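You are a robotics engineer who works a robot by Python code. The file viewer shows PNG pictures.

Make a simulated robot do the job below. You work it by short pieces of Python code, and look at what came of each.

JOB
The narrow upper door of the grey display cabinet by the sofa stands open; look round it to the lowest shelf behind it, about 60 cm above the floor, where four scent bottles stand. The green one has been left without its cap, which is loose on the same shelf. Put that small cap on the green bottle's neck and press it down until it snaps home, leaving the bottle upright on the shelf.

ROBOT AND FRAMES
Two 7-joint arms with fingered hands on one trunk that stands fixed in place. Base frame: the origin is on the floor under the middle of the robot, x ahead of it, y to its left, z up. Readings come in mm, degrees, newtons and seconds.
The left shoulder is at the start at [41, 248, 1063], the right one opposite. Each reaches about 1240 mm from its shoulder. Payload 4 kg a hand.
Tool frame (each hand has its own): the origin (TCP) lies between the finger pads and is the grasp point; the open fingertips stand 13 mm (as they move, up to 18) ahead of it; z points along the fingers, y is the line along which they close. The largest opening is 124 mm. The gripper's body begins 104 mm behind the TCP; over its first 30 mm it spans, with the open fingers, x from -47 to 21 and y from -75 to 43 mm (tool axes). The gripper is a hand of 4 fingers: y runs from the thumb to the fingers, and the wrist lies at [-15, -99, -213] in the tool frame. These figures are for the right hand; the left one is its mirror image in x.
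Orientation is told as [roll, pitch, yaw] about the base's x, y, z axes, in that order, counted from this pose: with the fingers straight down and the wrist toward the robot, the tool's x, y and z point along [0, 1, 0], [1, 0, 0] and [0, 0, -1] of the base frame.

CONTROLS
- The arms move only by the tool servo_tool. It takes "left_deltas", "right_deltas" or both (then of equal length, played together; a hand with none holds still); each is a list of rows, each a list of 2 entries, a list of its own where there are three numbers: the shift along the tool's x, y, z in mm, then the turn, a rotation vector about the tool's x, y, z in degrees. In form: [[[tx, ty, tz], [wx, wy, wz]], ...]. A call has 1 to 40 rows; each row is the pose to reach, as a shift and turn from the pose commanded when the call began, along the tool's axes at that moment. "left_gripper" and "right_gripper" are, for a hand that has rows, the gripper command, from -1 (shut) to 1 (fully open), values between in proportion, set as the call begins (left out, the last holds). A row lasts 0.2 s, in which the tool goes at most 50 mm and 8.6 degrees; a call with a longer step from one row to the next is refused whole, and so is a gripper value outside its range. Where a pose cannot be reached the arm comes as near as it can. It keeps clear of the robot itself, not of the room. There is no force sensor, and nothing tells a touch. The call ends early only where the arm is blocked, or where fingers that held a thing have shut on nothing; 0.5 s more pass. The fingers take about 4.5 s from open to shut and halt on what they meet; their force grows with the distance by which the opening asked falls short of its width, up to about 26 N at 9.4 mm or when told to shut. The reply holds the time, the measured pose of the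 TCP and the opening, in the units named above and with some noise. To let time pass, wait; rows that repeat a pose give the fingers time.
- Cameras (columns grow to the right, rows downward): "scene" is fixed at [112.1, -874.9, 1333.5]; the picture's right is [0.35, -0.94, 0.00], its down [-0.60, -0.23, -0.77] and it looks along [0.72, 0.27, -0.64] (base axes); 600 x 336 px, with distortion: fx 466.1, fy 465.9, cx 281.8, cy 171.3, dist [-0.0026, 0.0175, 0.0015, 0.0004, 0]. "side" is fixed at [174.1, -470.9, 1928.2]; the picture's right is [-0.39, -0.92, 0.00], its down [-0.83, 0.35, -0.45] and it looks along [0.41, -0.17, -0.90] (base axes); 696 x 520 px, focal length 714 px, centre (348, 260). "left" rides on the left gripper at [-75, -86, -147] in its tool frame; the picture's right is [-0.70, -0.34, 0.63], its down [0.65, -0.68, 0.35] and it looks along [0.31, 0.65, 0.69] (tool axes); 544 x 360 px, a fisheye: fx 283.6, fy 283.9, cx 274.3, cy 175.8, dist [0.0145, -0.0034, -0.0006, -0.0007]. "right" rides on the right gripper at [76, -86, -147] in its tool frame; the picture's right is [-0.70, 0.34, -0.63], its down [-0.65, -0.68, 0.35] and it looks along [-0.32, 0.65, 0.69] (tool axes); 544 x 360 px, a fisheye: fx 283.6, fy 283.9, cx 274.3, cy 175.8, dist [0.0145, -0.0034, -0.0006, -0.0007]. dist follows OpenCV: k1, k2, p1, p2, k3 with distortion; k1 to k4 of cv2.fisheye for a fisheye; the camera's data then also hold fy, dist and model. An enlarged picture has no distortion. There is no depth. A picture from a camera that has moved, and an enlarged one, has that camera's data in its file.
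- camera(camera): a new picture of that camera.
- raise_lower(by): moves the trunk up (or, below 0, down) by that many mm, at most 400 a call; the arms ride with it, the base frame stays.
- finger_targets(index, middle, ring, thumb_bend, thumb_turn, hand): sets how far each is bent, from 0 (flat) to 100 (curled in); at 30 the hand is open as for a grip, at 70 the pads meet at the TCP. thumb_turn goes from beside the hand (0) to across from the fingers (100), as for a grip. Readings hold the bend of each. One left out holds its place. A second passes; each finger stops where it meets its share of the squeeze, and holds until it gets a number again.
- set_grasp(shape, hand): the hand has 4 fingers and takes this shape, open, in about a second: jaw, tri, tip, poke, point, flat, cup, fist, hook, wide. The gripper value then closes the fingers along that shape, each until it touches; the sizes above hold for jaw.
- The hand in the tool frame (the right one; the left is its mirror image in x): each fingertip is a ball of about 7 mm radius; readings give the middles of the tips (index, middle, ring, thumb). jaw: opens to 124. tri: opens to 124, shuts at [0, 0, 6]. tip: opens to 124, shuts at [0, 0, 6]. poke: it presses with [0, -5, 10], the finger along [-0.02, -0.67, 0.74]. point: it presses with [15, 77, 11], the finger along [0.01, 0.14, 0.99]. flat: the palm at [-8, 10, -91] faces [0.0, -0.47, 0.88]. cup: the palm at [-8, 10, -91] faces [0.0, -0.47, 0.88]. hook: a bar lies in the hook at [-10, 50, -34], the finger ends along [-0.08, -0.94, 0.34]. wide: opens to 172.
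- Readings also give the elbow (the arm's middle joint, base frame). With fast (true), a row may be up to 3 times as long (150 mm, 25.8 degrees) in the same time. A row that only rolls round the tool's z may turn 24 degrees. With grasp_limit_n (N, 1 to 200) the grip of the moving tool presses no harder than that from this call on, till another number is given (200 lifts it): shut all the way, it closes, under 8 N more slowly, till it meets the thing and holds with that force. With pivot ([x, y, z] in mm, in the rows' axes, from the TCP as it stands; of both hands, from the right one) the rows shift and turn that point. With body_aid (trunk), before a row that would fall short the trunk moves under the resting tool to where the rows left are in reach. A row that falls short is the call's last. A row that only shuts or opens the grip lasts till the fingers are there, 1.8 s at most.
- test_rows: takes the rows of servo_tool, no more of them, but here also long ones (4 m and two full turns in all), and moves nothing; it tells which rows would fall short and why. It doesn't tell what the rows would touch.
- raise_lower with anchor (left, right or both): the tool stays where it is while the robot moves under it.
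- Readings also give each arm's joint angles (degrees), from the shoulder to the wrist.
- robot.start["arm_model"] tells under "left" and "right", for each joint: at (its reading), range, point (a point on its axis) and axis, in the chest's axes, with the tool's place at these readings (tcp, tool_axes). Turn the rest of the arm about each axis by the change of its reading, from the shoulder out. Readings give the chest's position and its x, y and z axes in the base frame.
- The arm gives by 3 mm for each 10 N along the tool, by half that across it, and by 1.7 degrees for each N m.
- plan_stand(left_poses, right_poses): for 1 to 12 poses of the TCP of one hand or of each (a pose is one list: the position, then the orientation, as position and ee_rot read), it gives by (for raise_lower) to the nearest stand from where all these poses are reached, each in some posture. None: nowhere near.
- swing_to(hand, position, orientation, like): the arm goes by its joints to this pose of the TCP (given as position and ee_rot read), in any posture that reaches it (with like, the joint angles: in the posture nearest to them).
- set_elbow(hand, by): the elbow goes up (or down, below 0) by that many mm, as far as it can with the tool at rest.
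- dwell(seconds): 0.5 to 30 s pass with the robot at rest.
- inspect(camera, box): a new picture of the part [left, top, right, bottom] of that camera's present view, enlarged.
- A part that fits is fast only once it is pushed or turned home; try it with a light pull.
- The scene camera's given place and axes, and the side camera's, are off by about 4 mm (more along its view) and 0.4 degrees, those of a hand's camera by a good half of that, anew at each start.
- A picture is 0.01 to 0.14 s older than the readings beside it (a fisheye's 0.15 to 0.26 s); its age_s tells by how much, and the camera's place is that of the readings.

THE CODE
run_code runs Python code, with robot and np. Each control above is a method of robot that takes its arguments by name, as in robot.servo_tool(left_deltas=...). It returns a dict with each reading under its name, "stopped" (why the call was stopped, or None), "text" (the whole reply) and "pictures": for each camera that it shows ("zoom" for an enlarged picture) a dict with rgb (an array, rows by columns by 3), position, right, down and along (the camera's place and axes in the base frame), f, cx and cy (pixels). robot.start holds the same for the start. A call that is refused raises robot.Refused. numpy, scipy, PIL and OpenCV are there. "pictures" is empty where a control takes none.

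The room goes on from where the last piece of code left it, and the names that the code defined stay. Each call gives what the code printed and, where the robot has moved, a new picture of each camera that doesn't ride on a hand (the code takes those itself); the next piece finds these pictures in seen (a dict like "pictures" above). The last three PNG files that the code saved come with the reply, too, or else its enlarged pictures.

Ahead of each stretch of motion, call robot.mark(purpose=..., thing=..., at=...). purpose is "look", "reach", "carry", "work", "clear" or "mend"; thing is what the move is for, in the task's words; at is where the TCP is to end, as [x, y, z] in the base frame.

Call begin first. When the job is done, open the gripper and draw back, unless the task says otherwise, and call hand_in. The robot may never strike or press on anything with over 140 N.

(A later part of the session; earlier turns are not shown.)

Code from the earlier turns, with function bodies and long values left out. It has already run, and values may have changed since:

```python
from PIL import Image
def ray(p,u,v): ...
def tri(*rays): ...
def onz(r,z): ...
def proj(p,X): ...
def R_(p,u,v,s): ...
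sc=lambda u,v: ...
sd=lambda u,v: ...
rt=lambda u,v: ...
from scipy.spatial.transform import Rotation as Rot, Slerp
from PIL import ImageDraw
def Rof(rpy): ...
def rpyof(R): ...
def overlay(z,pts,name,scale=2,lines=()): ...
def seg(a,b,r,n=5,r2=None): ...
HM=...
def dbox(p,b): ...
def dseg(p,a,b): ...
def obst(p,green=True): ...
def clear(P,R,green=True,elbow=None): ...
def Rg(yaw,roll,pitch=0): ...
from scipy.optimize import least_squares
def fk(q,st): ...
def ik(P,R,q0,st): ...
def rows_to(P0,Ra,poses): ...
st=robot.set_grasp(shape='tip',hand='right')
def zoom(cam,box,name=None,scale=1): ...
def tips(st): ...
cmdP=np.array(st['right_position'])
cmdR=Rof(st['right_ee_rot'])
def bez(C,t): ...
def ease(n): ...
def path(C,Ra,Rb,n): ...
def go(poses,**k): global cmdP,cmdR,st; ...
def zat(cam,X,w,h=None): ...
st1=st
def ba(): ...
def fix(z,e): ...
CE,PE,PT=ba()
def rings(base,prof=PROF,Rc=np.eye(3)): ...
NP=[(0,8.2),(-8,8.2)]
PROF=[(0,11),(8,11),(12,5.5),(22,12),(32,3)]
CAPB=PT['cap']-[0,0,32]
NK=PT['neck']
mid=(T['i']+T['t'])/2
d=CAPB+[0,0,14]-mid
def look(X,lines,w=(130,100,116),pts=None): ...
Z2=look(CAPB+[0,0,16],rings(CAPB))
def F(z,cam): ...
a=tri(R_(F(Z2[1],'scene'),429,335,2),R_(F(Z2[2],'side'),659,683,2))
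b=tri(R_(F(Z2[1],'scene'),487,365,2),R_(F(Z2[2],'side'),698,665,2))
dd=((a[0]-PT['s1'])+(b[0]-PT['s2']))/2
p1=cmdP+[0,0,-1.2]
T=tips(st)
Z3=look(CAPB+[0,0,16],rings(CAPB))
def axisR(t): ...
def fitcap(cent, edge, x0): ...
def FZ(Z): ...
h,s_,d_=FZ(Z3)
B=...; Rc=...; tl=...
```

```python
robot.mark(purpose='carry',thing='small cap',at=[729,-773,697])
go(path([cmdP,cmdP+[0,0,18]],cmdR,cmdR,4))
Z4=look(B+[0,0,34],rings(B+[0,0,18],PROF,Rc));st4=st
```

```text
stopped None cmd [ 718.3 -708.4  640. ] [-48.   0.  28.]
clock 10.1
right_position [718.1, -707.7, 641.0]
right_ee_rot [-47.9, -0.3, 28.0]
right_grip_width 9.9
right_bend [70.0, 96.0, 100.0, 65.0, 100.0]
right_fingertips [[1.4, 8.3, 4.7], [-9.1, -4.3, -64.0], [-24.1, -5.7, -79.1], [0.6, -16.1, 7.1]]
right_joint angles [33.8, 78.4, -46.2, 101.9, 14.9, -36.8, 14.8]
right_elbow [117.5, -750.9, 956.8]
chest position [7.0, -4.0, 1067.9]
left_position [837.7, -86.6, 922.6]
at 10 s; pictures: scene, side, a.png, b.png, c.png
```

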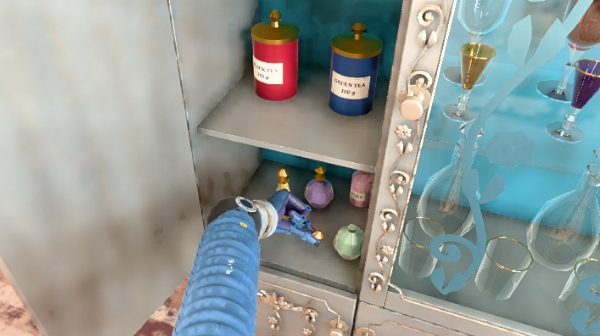

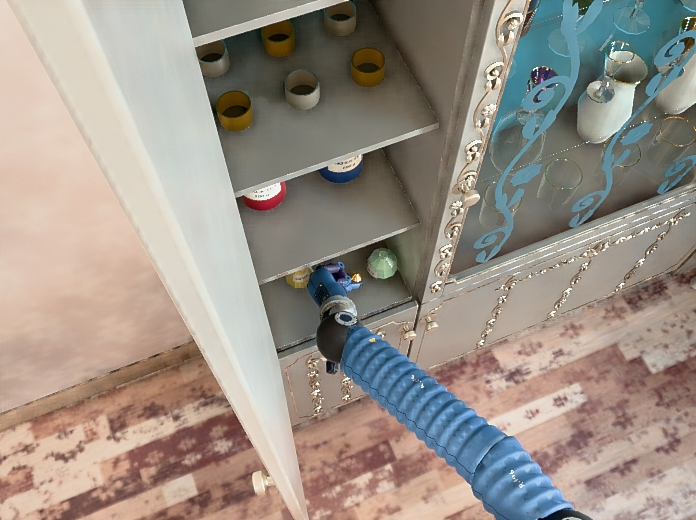

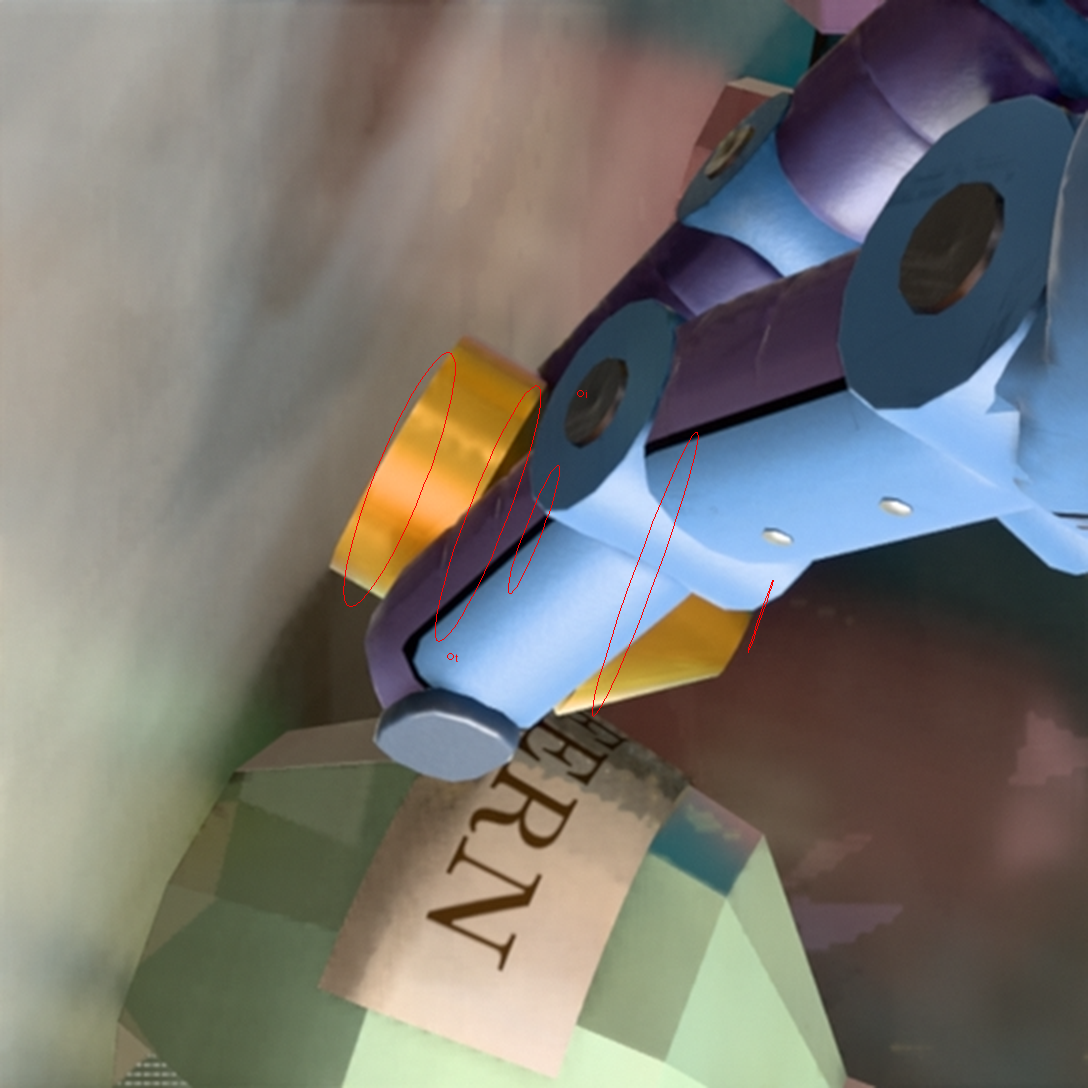

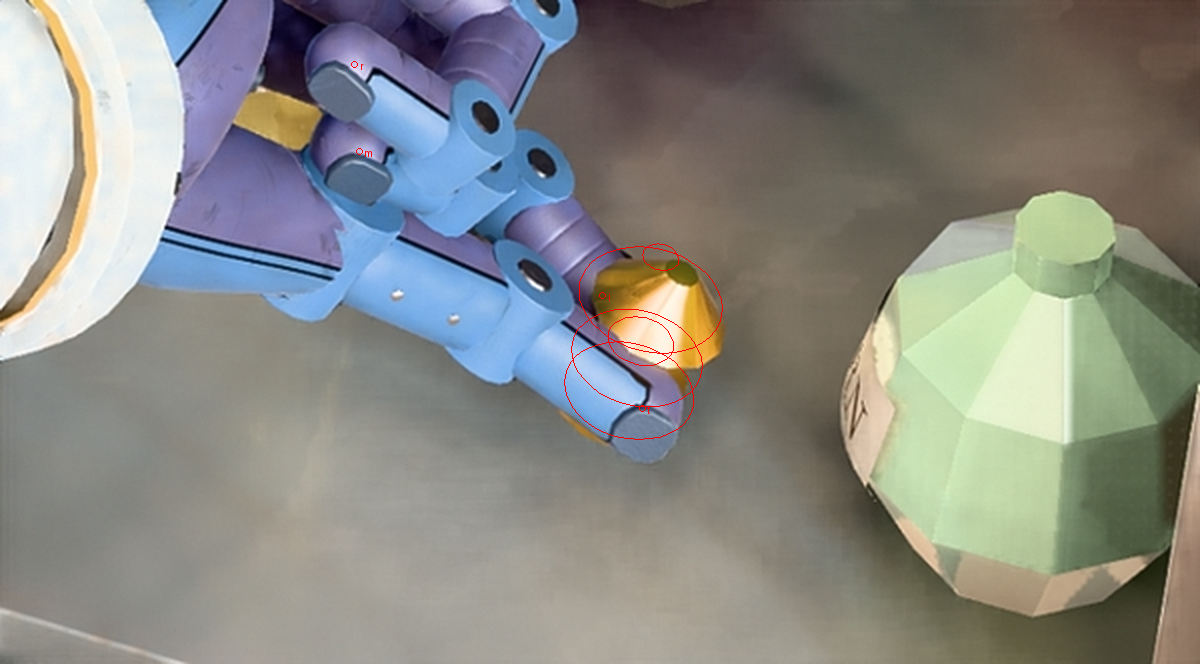

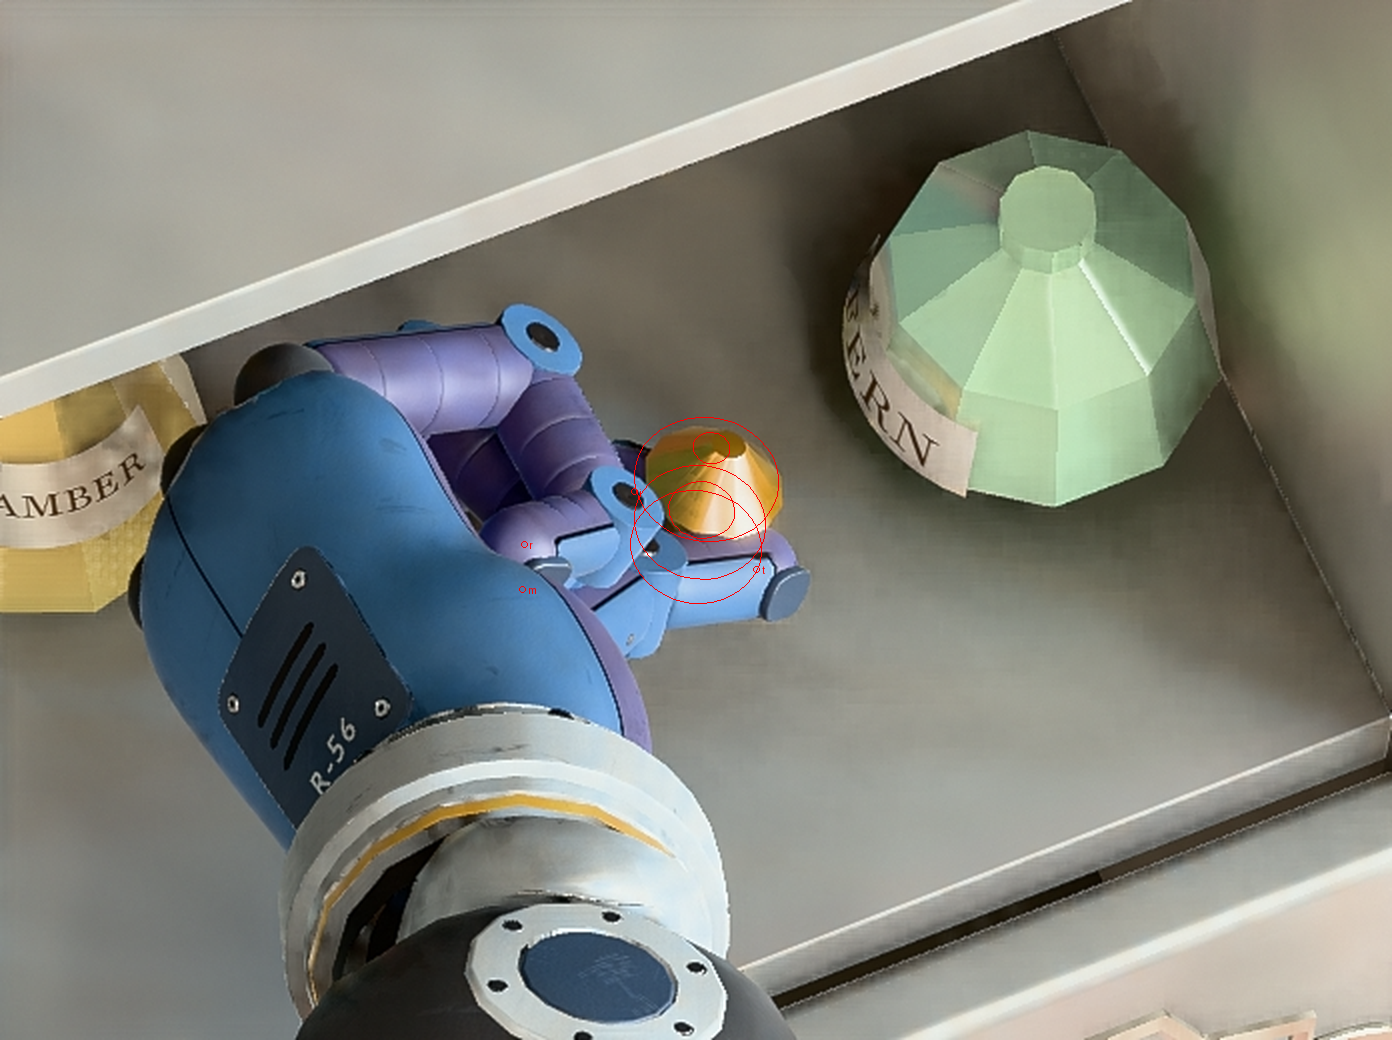

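```python
h,s_,d_=FZ(Z4)
print(tri(R_(s_,682,273,2),R_(d_,730,445,2)))
B4,Rc4,tl=fitcap([(s_,682,273,32,1),(d_,730,445,32,1),(h,396,452,0,6),(h,735,644,32,6)],[(s_,723,340,22,11.9,3),(s_,592,295,22,11.9,3),(s_,680,370,22,11.8,2),(s_,585,434,0,10.9,2),(s_,563,417,0,10.9,2),(d_,782,495,22,11.9,2),(d_,646,475,22,11.8,2),(d_,730,538,22,11.8,2)],B+[0,0,18])
print(B4,Rc4[:,2]*100,tl, 'tool',cmdR.T@Rc4[:,2]*100)
Z5=look(B+[0,0,34],rings(B4,PROF,Rc4),pts={})
```

```text
(array([ 721. , -720.8,  653.9]), [0.0, 0.0])
res [-0.2 -0.9  0.9  0.3 -0.8 -0.9 -1.5 -0.5  0.3 -0.2  1.5 -0.1  0.1 -0.8
 -0.  -0.6  0.7  0.3] sd [0.5 0.5 0.4 0.9 1. ]
[ 716.6 -710.   624.5] [ 13.  -33.7  93.2] [19.8  7.6] tool [-93.3  -4.3 -35.7]
at 10 s; pictures: a.png, b.png, c.png
```

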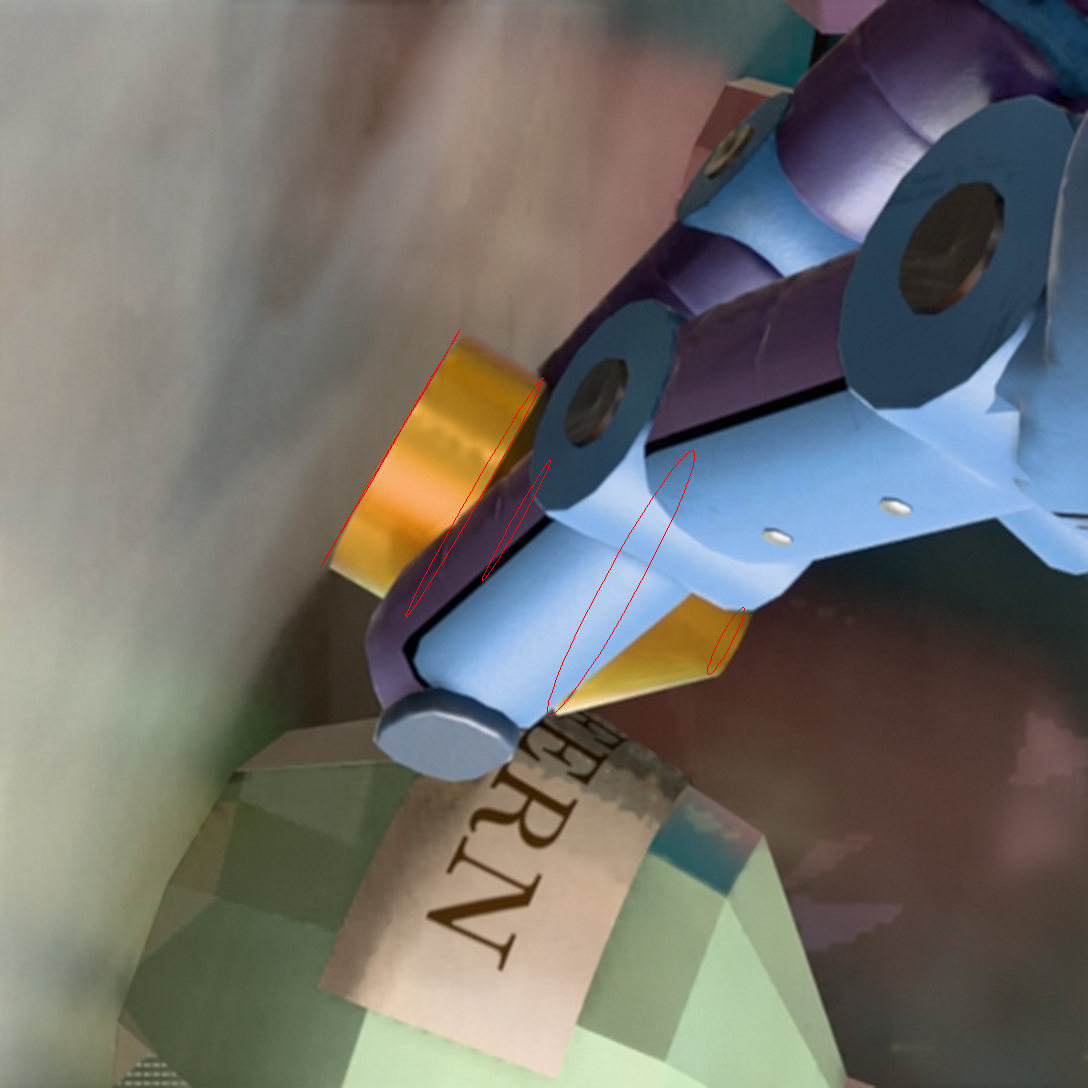

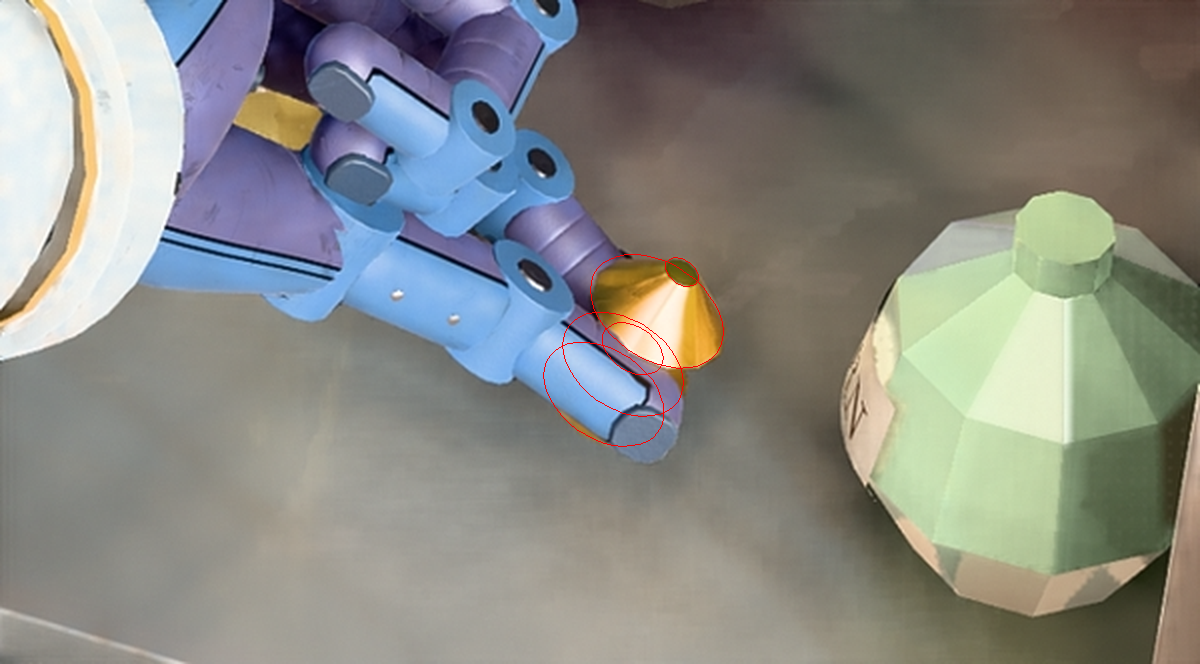

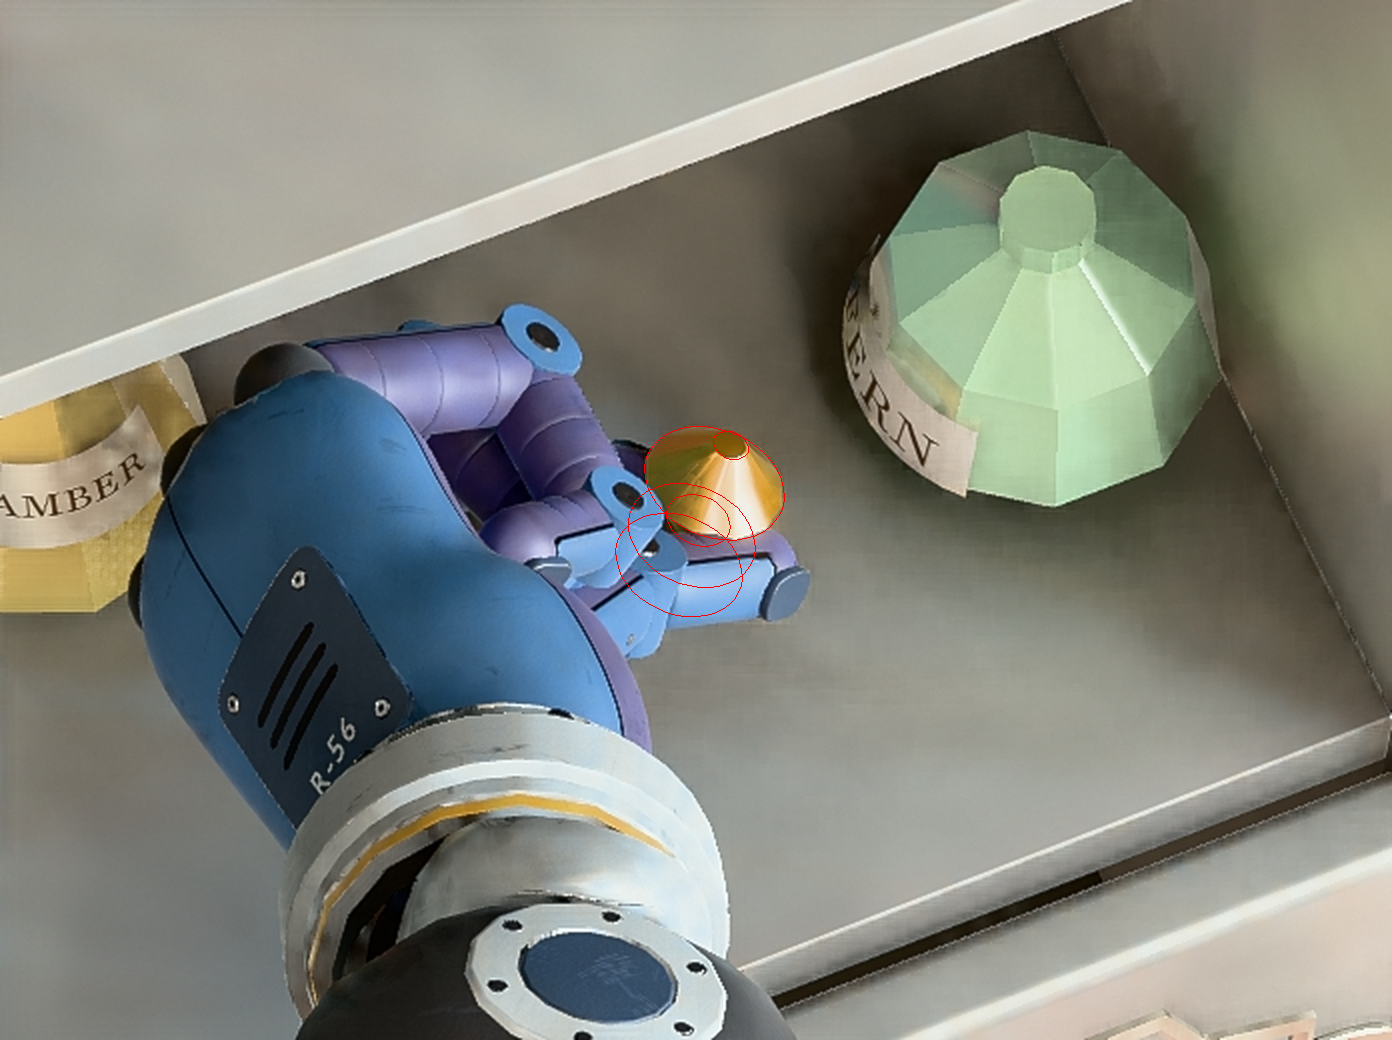

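```python
def level(Rc):
    a=Rc[:,2];ax=np.cross(a,[0,0,1.]);return Rot.from_rotvec(ax/np.linalg.norm(ax)*np.arccos(a[2])).as_matrix()
Rn=level(Rc4)@cmdR
bt=cmdR.T@(B4-cmdP)   # cap base in commanded tool frame
Pn=NK+[0,0,9]-Rn@bt
print(rpyof(Rn),Pn,bt)
poses=path([cmdP,cmdP+[0,0,55],Pn+[-4,40,14],Pn],cmdR,Rn,11)
HM['index']=seg([14,30,-80],[8,40,-40],10)+seg([8,40,-40],[1,8,5],8)
HM['thumb']=seg([5,-25,-105],[2,-36,-50],17,r2=12)+seg([2,-36,-50],[0,-16,7],9,r2=8)
q=np.array(st['right_joint angles'])
for p,r in poses:
    q=ik(p,r,q,st);e=fk(q,st)[2][3]
    print(p+r@bt,q,e,{k:v for k,v in clear(p,r,True,e).items() if v[0]<70})
print(robot.test_rows(right_deltas=rows_to(cmdP,cmdR,poses+[(Pn-[0,0,25],Rn)]))['text'])
```

```text
[-69.    2.5  27.5] [ 729.1 -773.8  702.2] [11.1 -2.3 10.9]
[ 716.7 -710.2  628.3] [ 34.   77.7 -46.4 100.9  14.8 -36.7  14.1] [ 123.1 -750.4  951. ] {'shelf': (26, 'thumb'), 'door': (65, 'wrist'), 'amber': (33, 'index'), 'green': (28, 'thumb')}
[ 716.9 -711.1  638.1] [ 34.1  78.1 -46.2 101.7  13.7 -37.7  14.2] [ 121.9 -751.3  954.3] {'up': (69, 'wrist'), 'shelf': (36, 'thumb'), 'door': (63, 'wrist'), 'amber': (38, 'index'), 'green': (28, 'thumb')}
[ 717.6 -713.5  651.3] [ 34.2  78.6 -45.8 102.6  12.1 -38.8  14.3] [ 120.4 -752.4  958.4] {'up': (62, 'wrist'), 'shelf': (50, 'thumb'), 'door': (60, 'wrist'), 'amber': (40, 'mid_curl'), 'green': (30, 'thumb')}
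[ 718.8 -718.2  665.1] [ 34.3  79.  -45.5 103.3  10.1 -39.9  14.4] [ 118.8 -753.4  962.2] {'up': (56, 'wrist'), 'shelf': (64, 'thumb'), 'door': (59, 'wrist'), 'amber': (41, 'mid_curl'), 'green': (32, 'thumb')}
[ 720.5 -725.7  677.1] [ 34.2  79.4 -45.2 103.6   7.5 -40.7  14.6] [ 117.4 -754.2  965.1] {'up': (51, 'wrist'), 'door': (60, 'wrist'), 'amber': (45, 'mid_curl'), 'green': (35, 'thumb')}
[ 722.6 -735.6  685.8] [ 33.9  79.6 -45.  103.4   4.6 -41.1  15. ] [ 116.3 -754.6  966.4] {'wall': (60, 'thumb'), 'up': (50, 'wrist'), 'door': (63, 'wrist'), 'amber': (50, 'mid_curl'), 'green': (33, 'thumb')}
[ 724.7 -747.3  690.6] [ 33.5  79.6 -44.8 102.7   1.3 -41.1  15.6] [ 115.5 -754.7  966.1] {'wall': (49, 'thumb'), 'up': (51, 'wrist'), 'door': (69, 'wrist'), 'amber': (53, 'palm'), 'green': (28, 'thumb')}
[ 726.6 -759.3  691.8] [ 32.9  79.5 -44.6 101.8  -2.  -40.8  16.6] [ 115.  -754.4  964.4] {'wall': (37, 'thumb'), 'up': (54, 'wrist'), 'amber': (55, 'palm'), 'green': (22, 'thumb')}
[ 728.1 -770.1  690.7] [ 32.3  79.2 -44.5 100.7  -5.  -40.5  17.5] [ 114.8 -753.9  961.9] {'wall': (27, 'thumb'), 'up': (58, 'wrist'), 'amber': (57, 'palm'), 'green': (18, 'thumb')}
[ 729.1 -777.7  688.9] [ 31.9  79.  -44.4  99.9  -7.2 -40.2  18.3] [ 114.8 -753.5  959.7] {'wall': (20, 'thumb'), 'up': (62, 'wrist'), 'amber': (60, 'palm'), 'green': (13, 'index')}
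[ 729.4 -780.6  688.1] [ 31.7  78.9 -44.4  99.5  -8.  -40.1  18.6] [ 114.8 -753.3  958.7] {'wall': (17, 'thumb'), 'up': (64, 'wrist'), 'amber': (60, 'palm'), 'green': (11, 'index')}
every row is in reach
right fingertips at the last pose, as now bent (base frame): [[738.0, -773.0, 677.0], [700.0, -724.0, 711.0], [695.0, -717.0, 730.0], [718.0, -786.0, 677.0]]
at 10 s; pictures: scene, side
```

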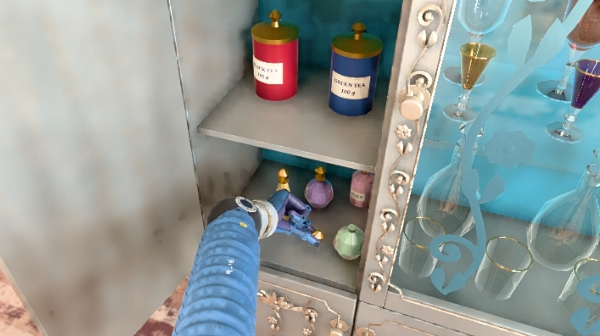

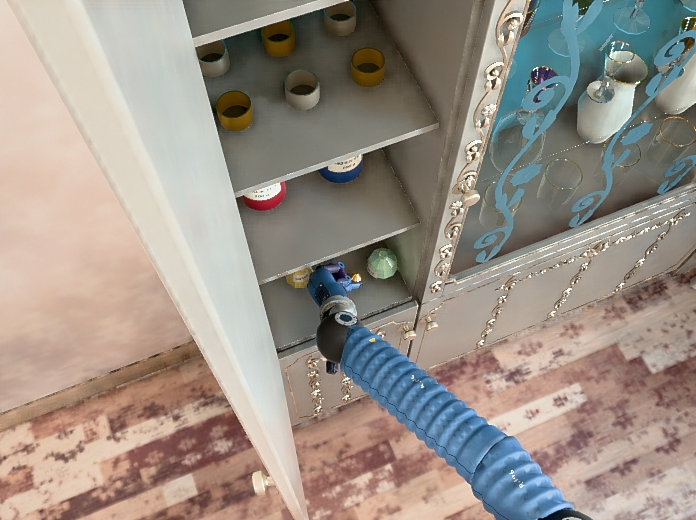

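```python
Pn=NK+[0,0,10]-Rn@bt
robot.mark(purpose='carry',thing='small cap',at=(Pn-[0,0,10]).tolist())
go(path([cmdP,cmdP+[0,0,58],Pn+[-4,40,16],Pn],cmdR,Rn,11))
Z6=look(NK+[0,0,15],rings(NK+[0,0,10])+rings(NK,NP),pts={});st6=st
```

```text
stopped None cmd [ 729.1 -773.8  703.2] [-69.    2.5  27.5]
clock 12.6
right_position [729.6, -773.4, 705.0]
right_ee_rot [-69.3, 2.4, 27.7]
right_grip_width 10.1
right_bend [69.0, 98.0, 100.0, 64.0, 100.0]
right_fingertips [[-0.9, 7.4, 5.8], [-9.2, -2.8, -67.5], [-24.0, -5.3, -79.2], [0.8, -17.3, 7.0]]
right_joint angles [32.8, 80.0, -45.7, 100.8, -8.2, -40.7, 19.3]
right_elbow [110.5, -754.7, 970.3]
chest position [7.4, -4.6, 1067.8]
left_position [837.6, -86.6, 922.8]
at 13 s; pictures: scene, side, a.png, b.png, c.png
```

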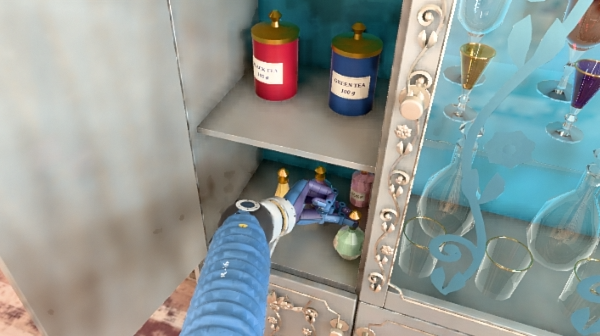

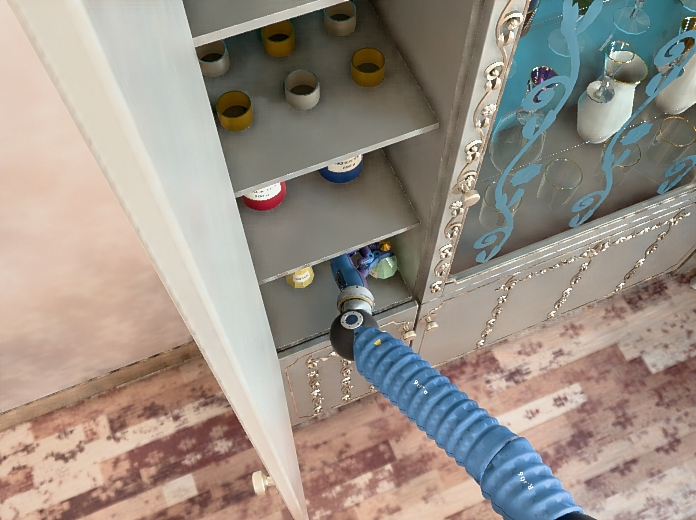

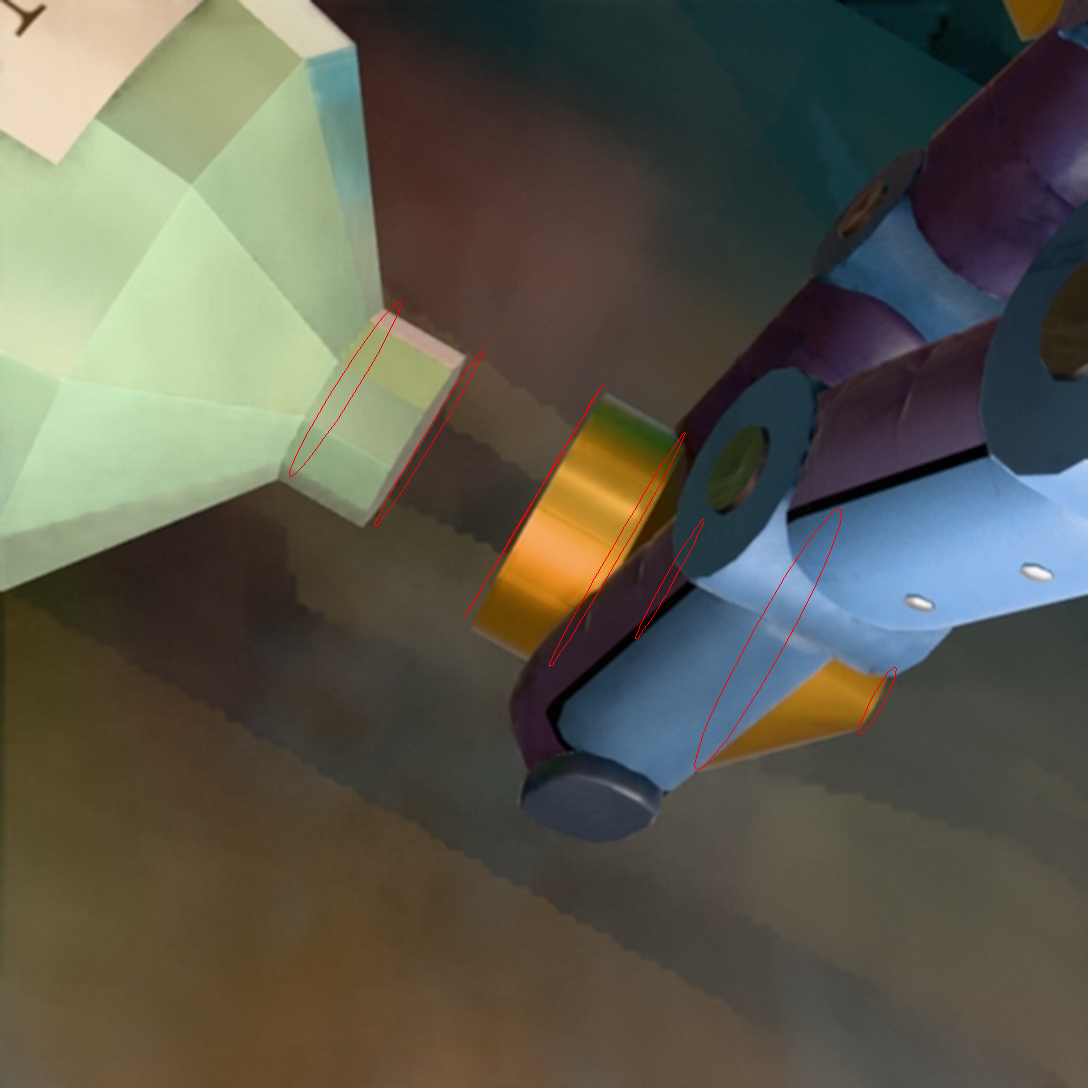

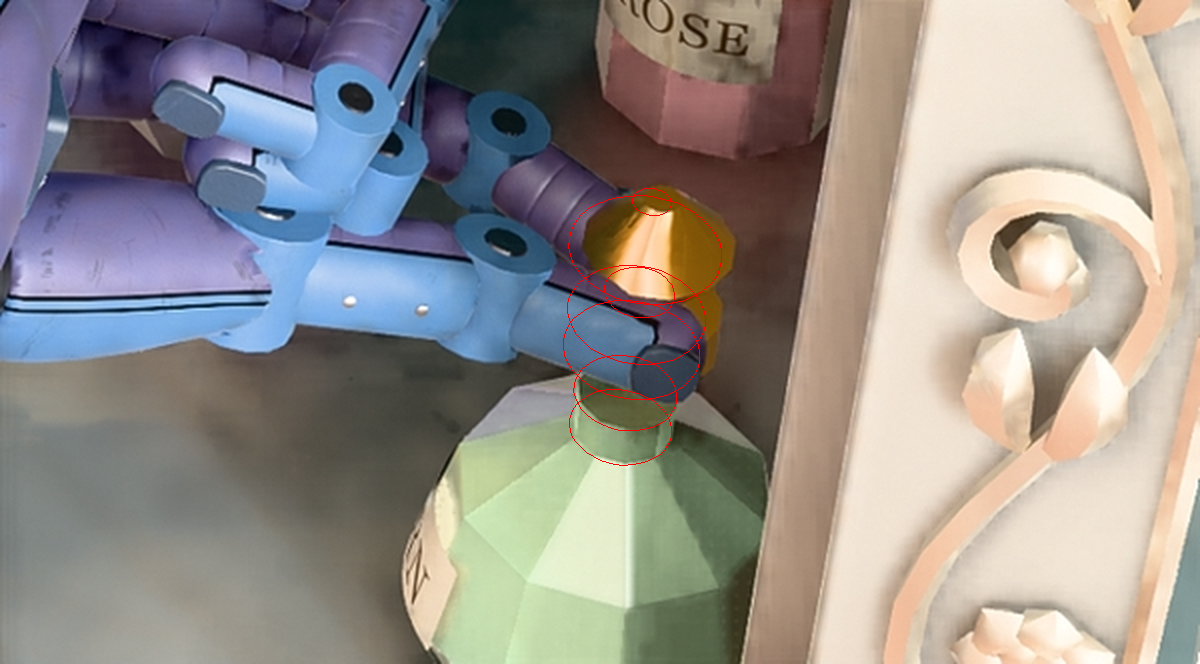

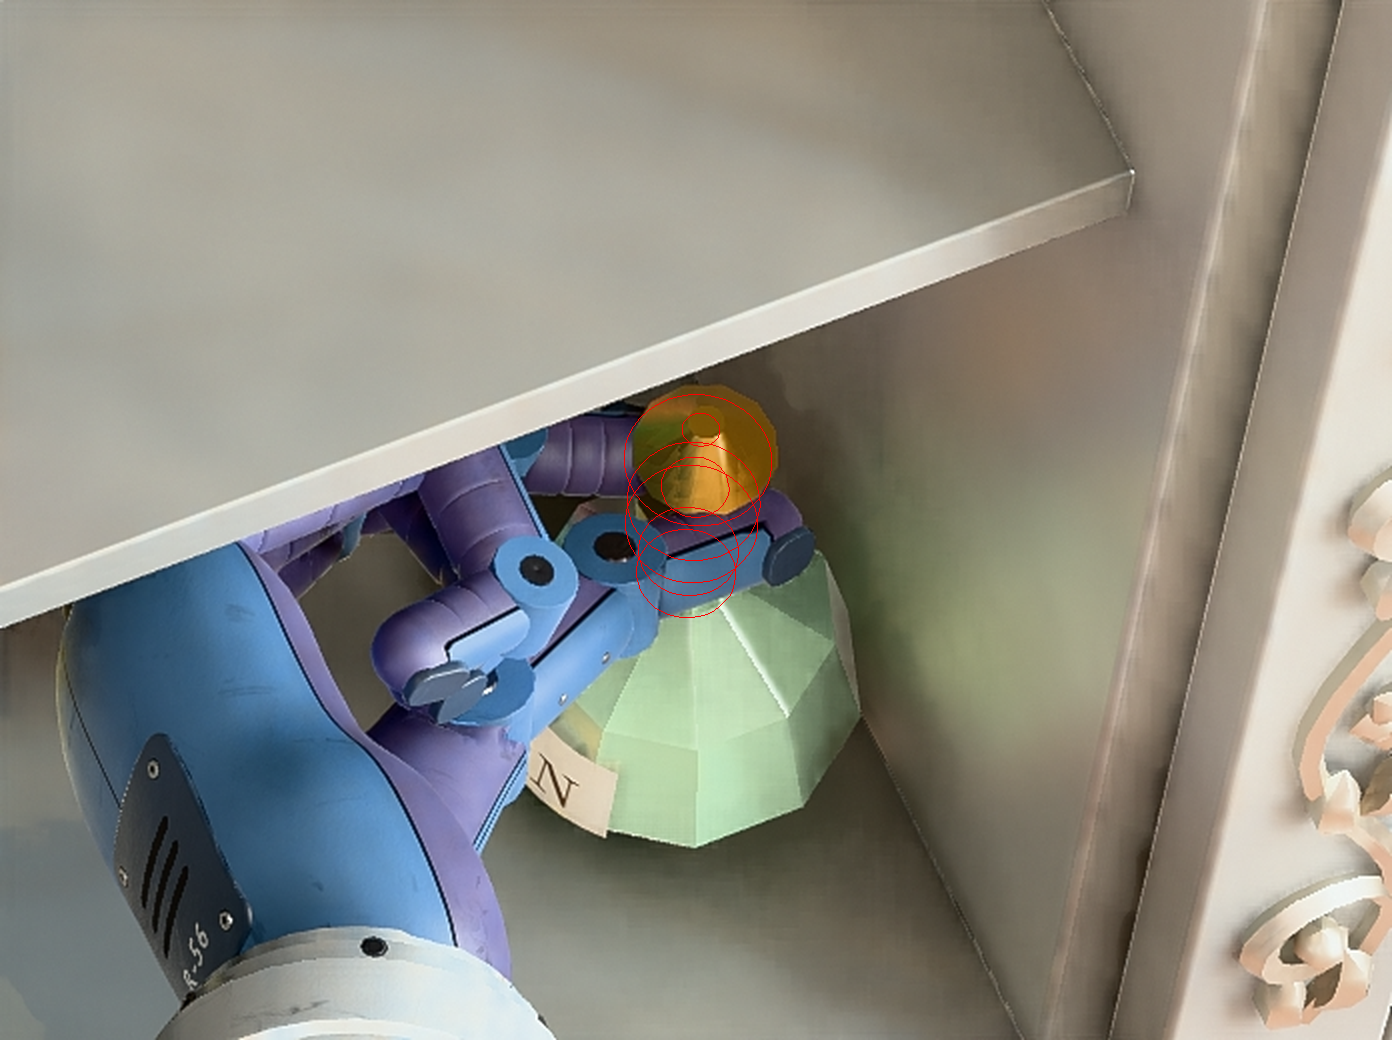

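```python
def crop(z,box,name,k=4,lines=()):
    # box in 2x coordinates
    im=Image.fromarray(z['rgb']);S_=2*k
    im=im.resize((im.width*S_,im.height*S_),Image.BICUBIC)
    d=ImageDraw.Draw(im)
    for L in lines:d.line([tuple(q) for q in (proj(z,L)+.5)*S_-.5],fill=(255,0,0))
    im.crop([b*k for b in box]).save(name)
crop(Z6[0],[260,280,920,820],'a.png',2);crop(Z6[1],[530,170,780,480],'b.png');crop(Z6[2],[600,370,830,620],'c.png')
```

```text
at 13 s; pictures: a.png, b.png, c.png
```

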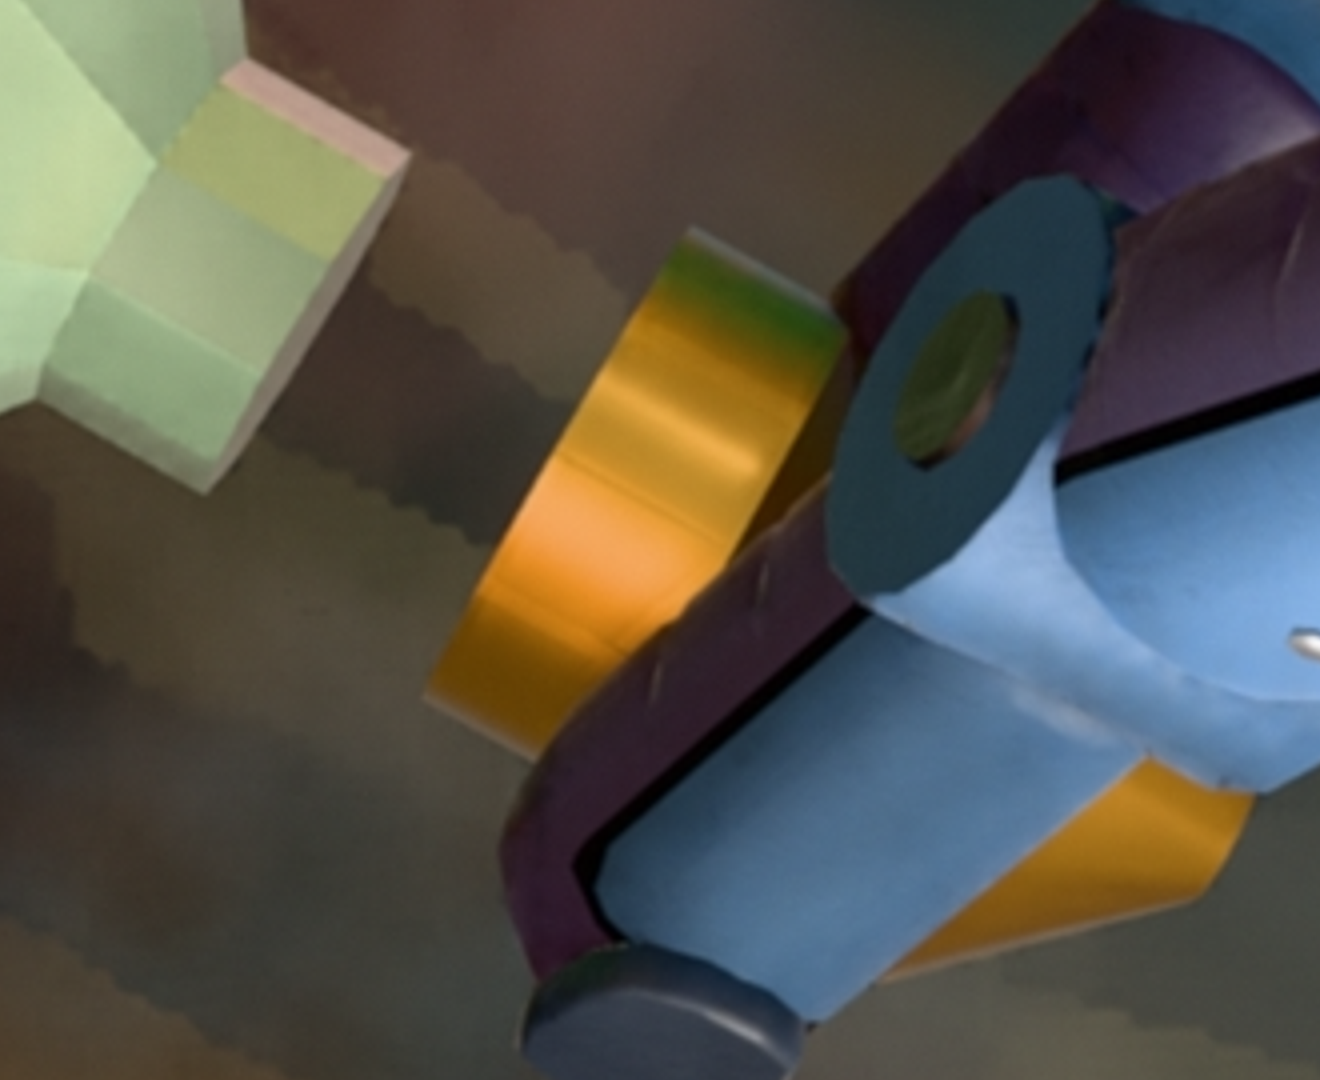

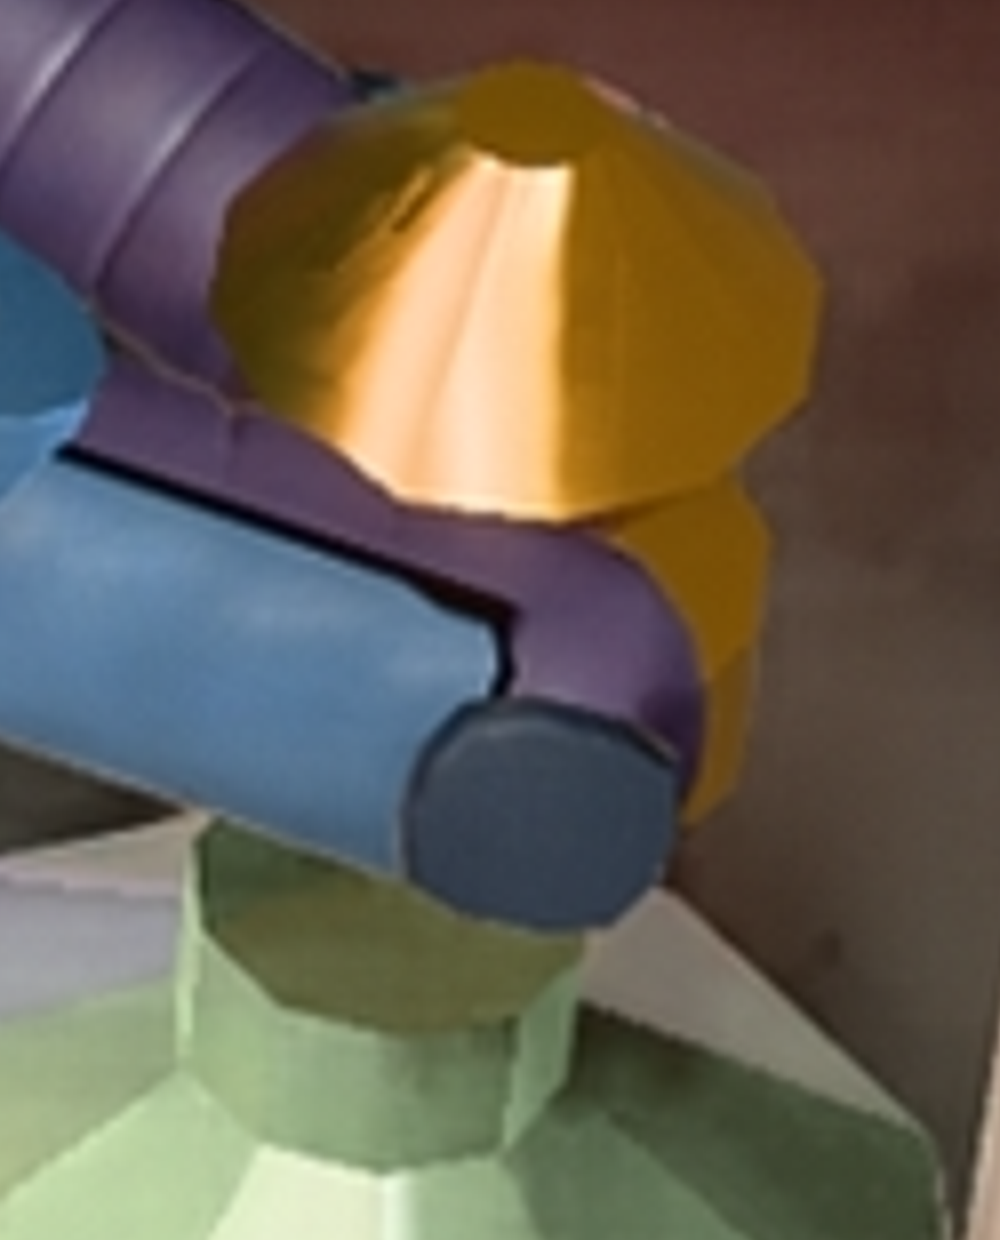

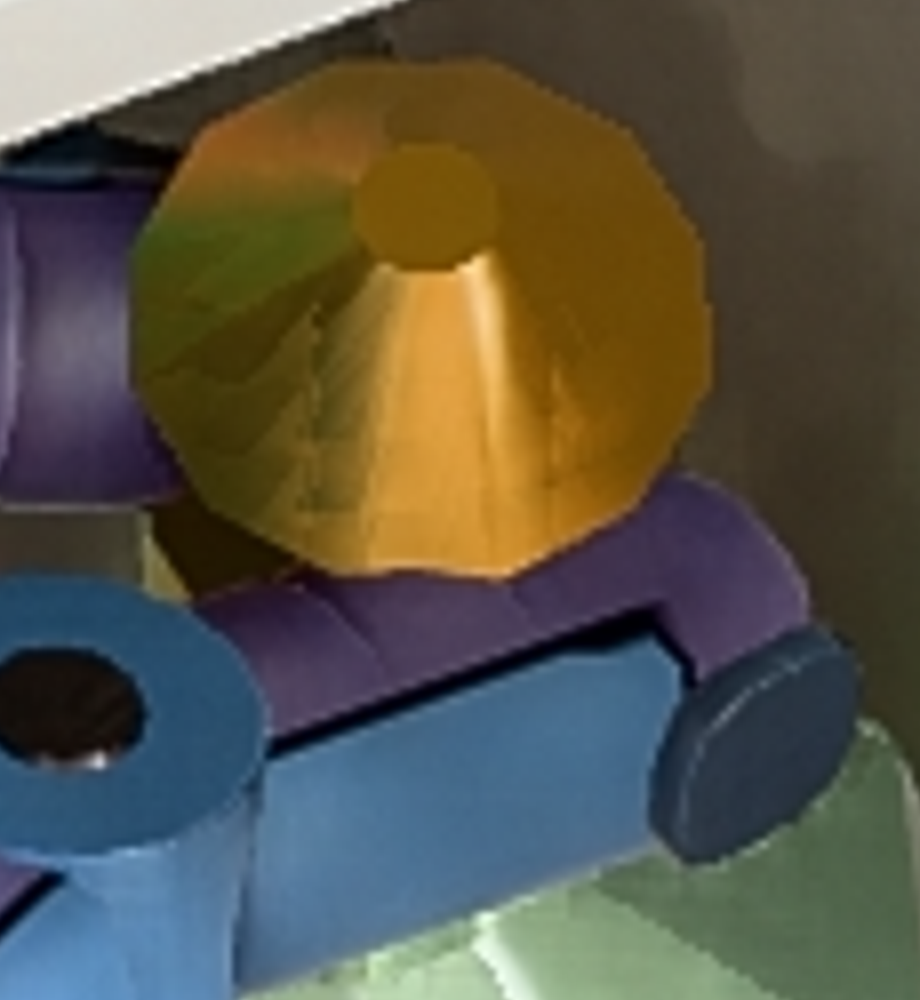

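```python
def anchor(h,u,v,X):
    o,dr=R_(h,u,v,2);sft=X-(o+dr*((X-o)@dr));print('shift',sft);return {**h,'position':h['position']+sft}
h,s_,d_=FZ(Z6)
A=lambda u,v:(260+u/2,280+v/2);Bq=lambda u,v:(530+u/4-.4,170+v/4-.4);Cq=lambda u,v:(600+u/4-.4,370+v/4-.4)
h=anchor(h,*A(309,323),NK)
print('neck bottom',(proj(h,NK-[0,0,8])+.5)*2-.5,A(143,228))
B6,Rc6,tl=fitcap([(s_,*Bq(529,114),32,1),(d_,*Cq(424,207),32,.7),(d_,*Cq(421,320),22,1),(s_,*Bq(516,306),22,1.5),(h,*A(557,461),0,2),(h,*A(1236,838),32,4)],
 [(s_,*Bq(772,545),8,11,1.5),(s_,*Bq(755,645),8,11,1.5),(s_,*Bq(742,785),0,11,1.5),(h,*A(557,455),0,10.9,2),(h,*A(750,535),8,10.9,4)],NK+[0,0,11])
print(B6-NK,Rc6[:,2]*100,tl)
crop(h,[260,280,920,820],'a.png',2,rings(B6,PROF,Rc6)+rings(NK,NP));crop(s_,[530,170,780,480],'b.png',3,rings(B6,PROF,Rc6)+rings(NK,NP))
```

```text
shift [0.6 0.7 0.9]
neck bottom [[330.4 392.2]] (331.5, 394.0)
res [-0.4  0.7  0.3  0.3 -1.6 -2.3 -0.7 -2.4 -3.4  1.5 -4.3  2.7 -0.2  2.
  2.5 -2.1  2.3 -0.1 -0.1] sd [0.3 0.2 0.1 0.3 0.5]
[ 2.5 -2.2 11.3] [-4.9  2.9 99.8] [-1.6 -2.8]
at 13 s; pictures: a.png, b.png
```

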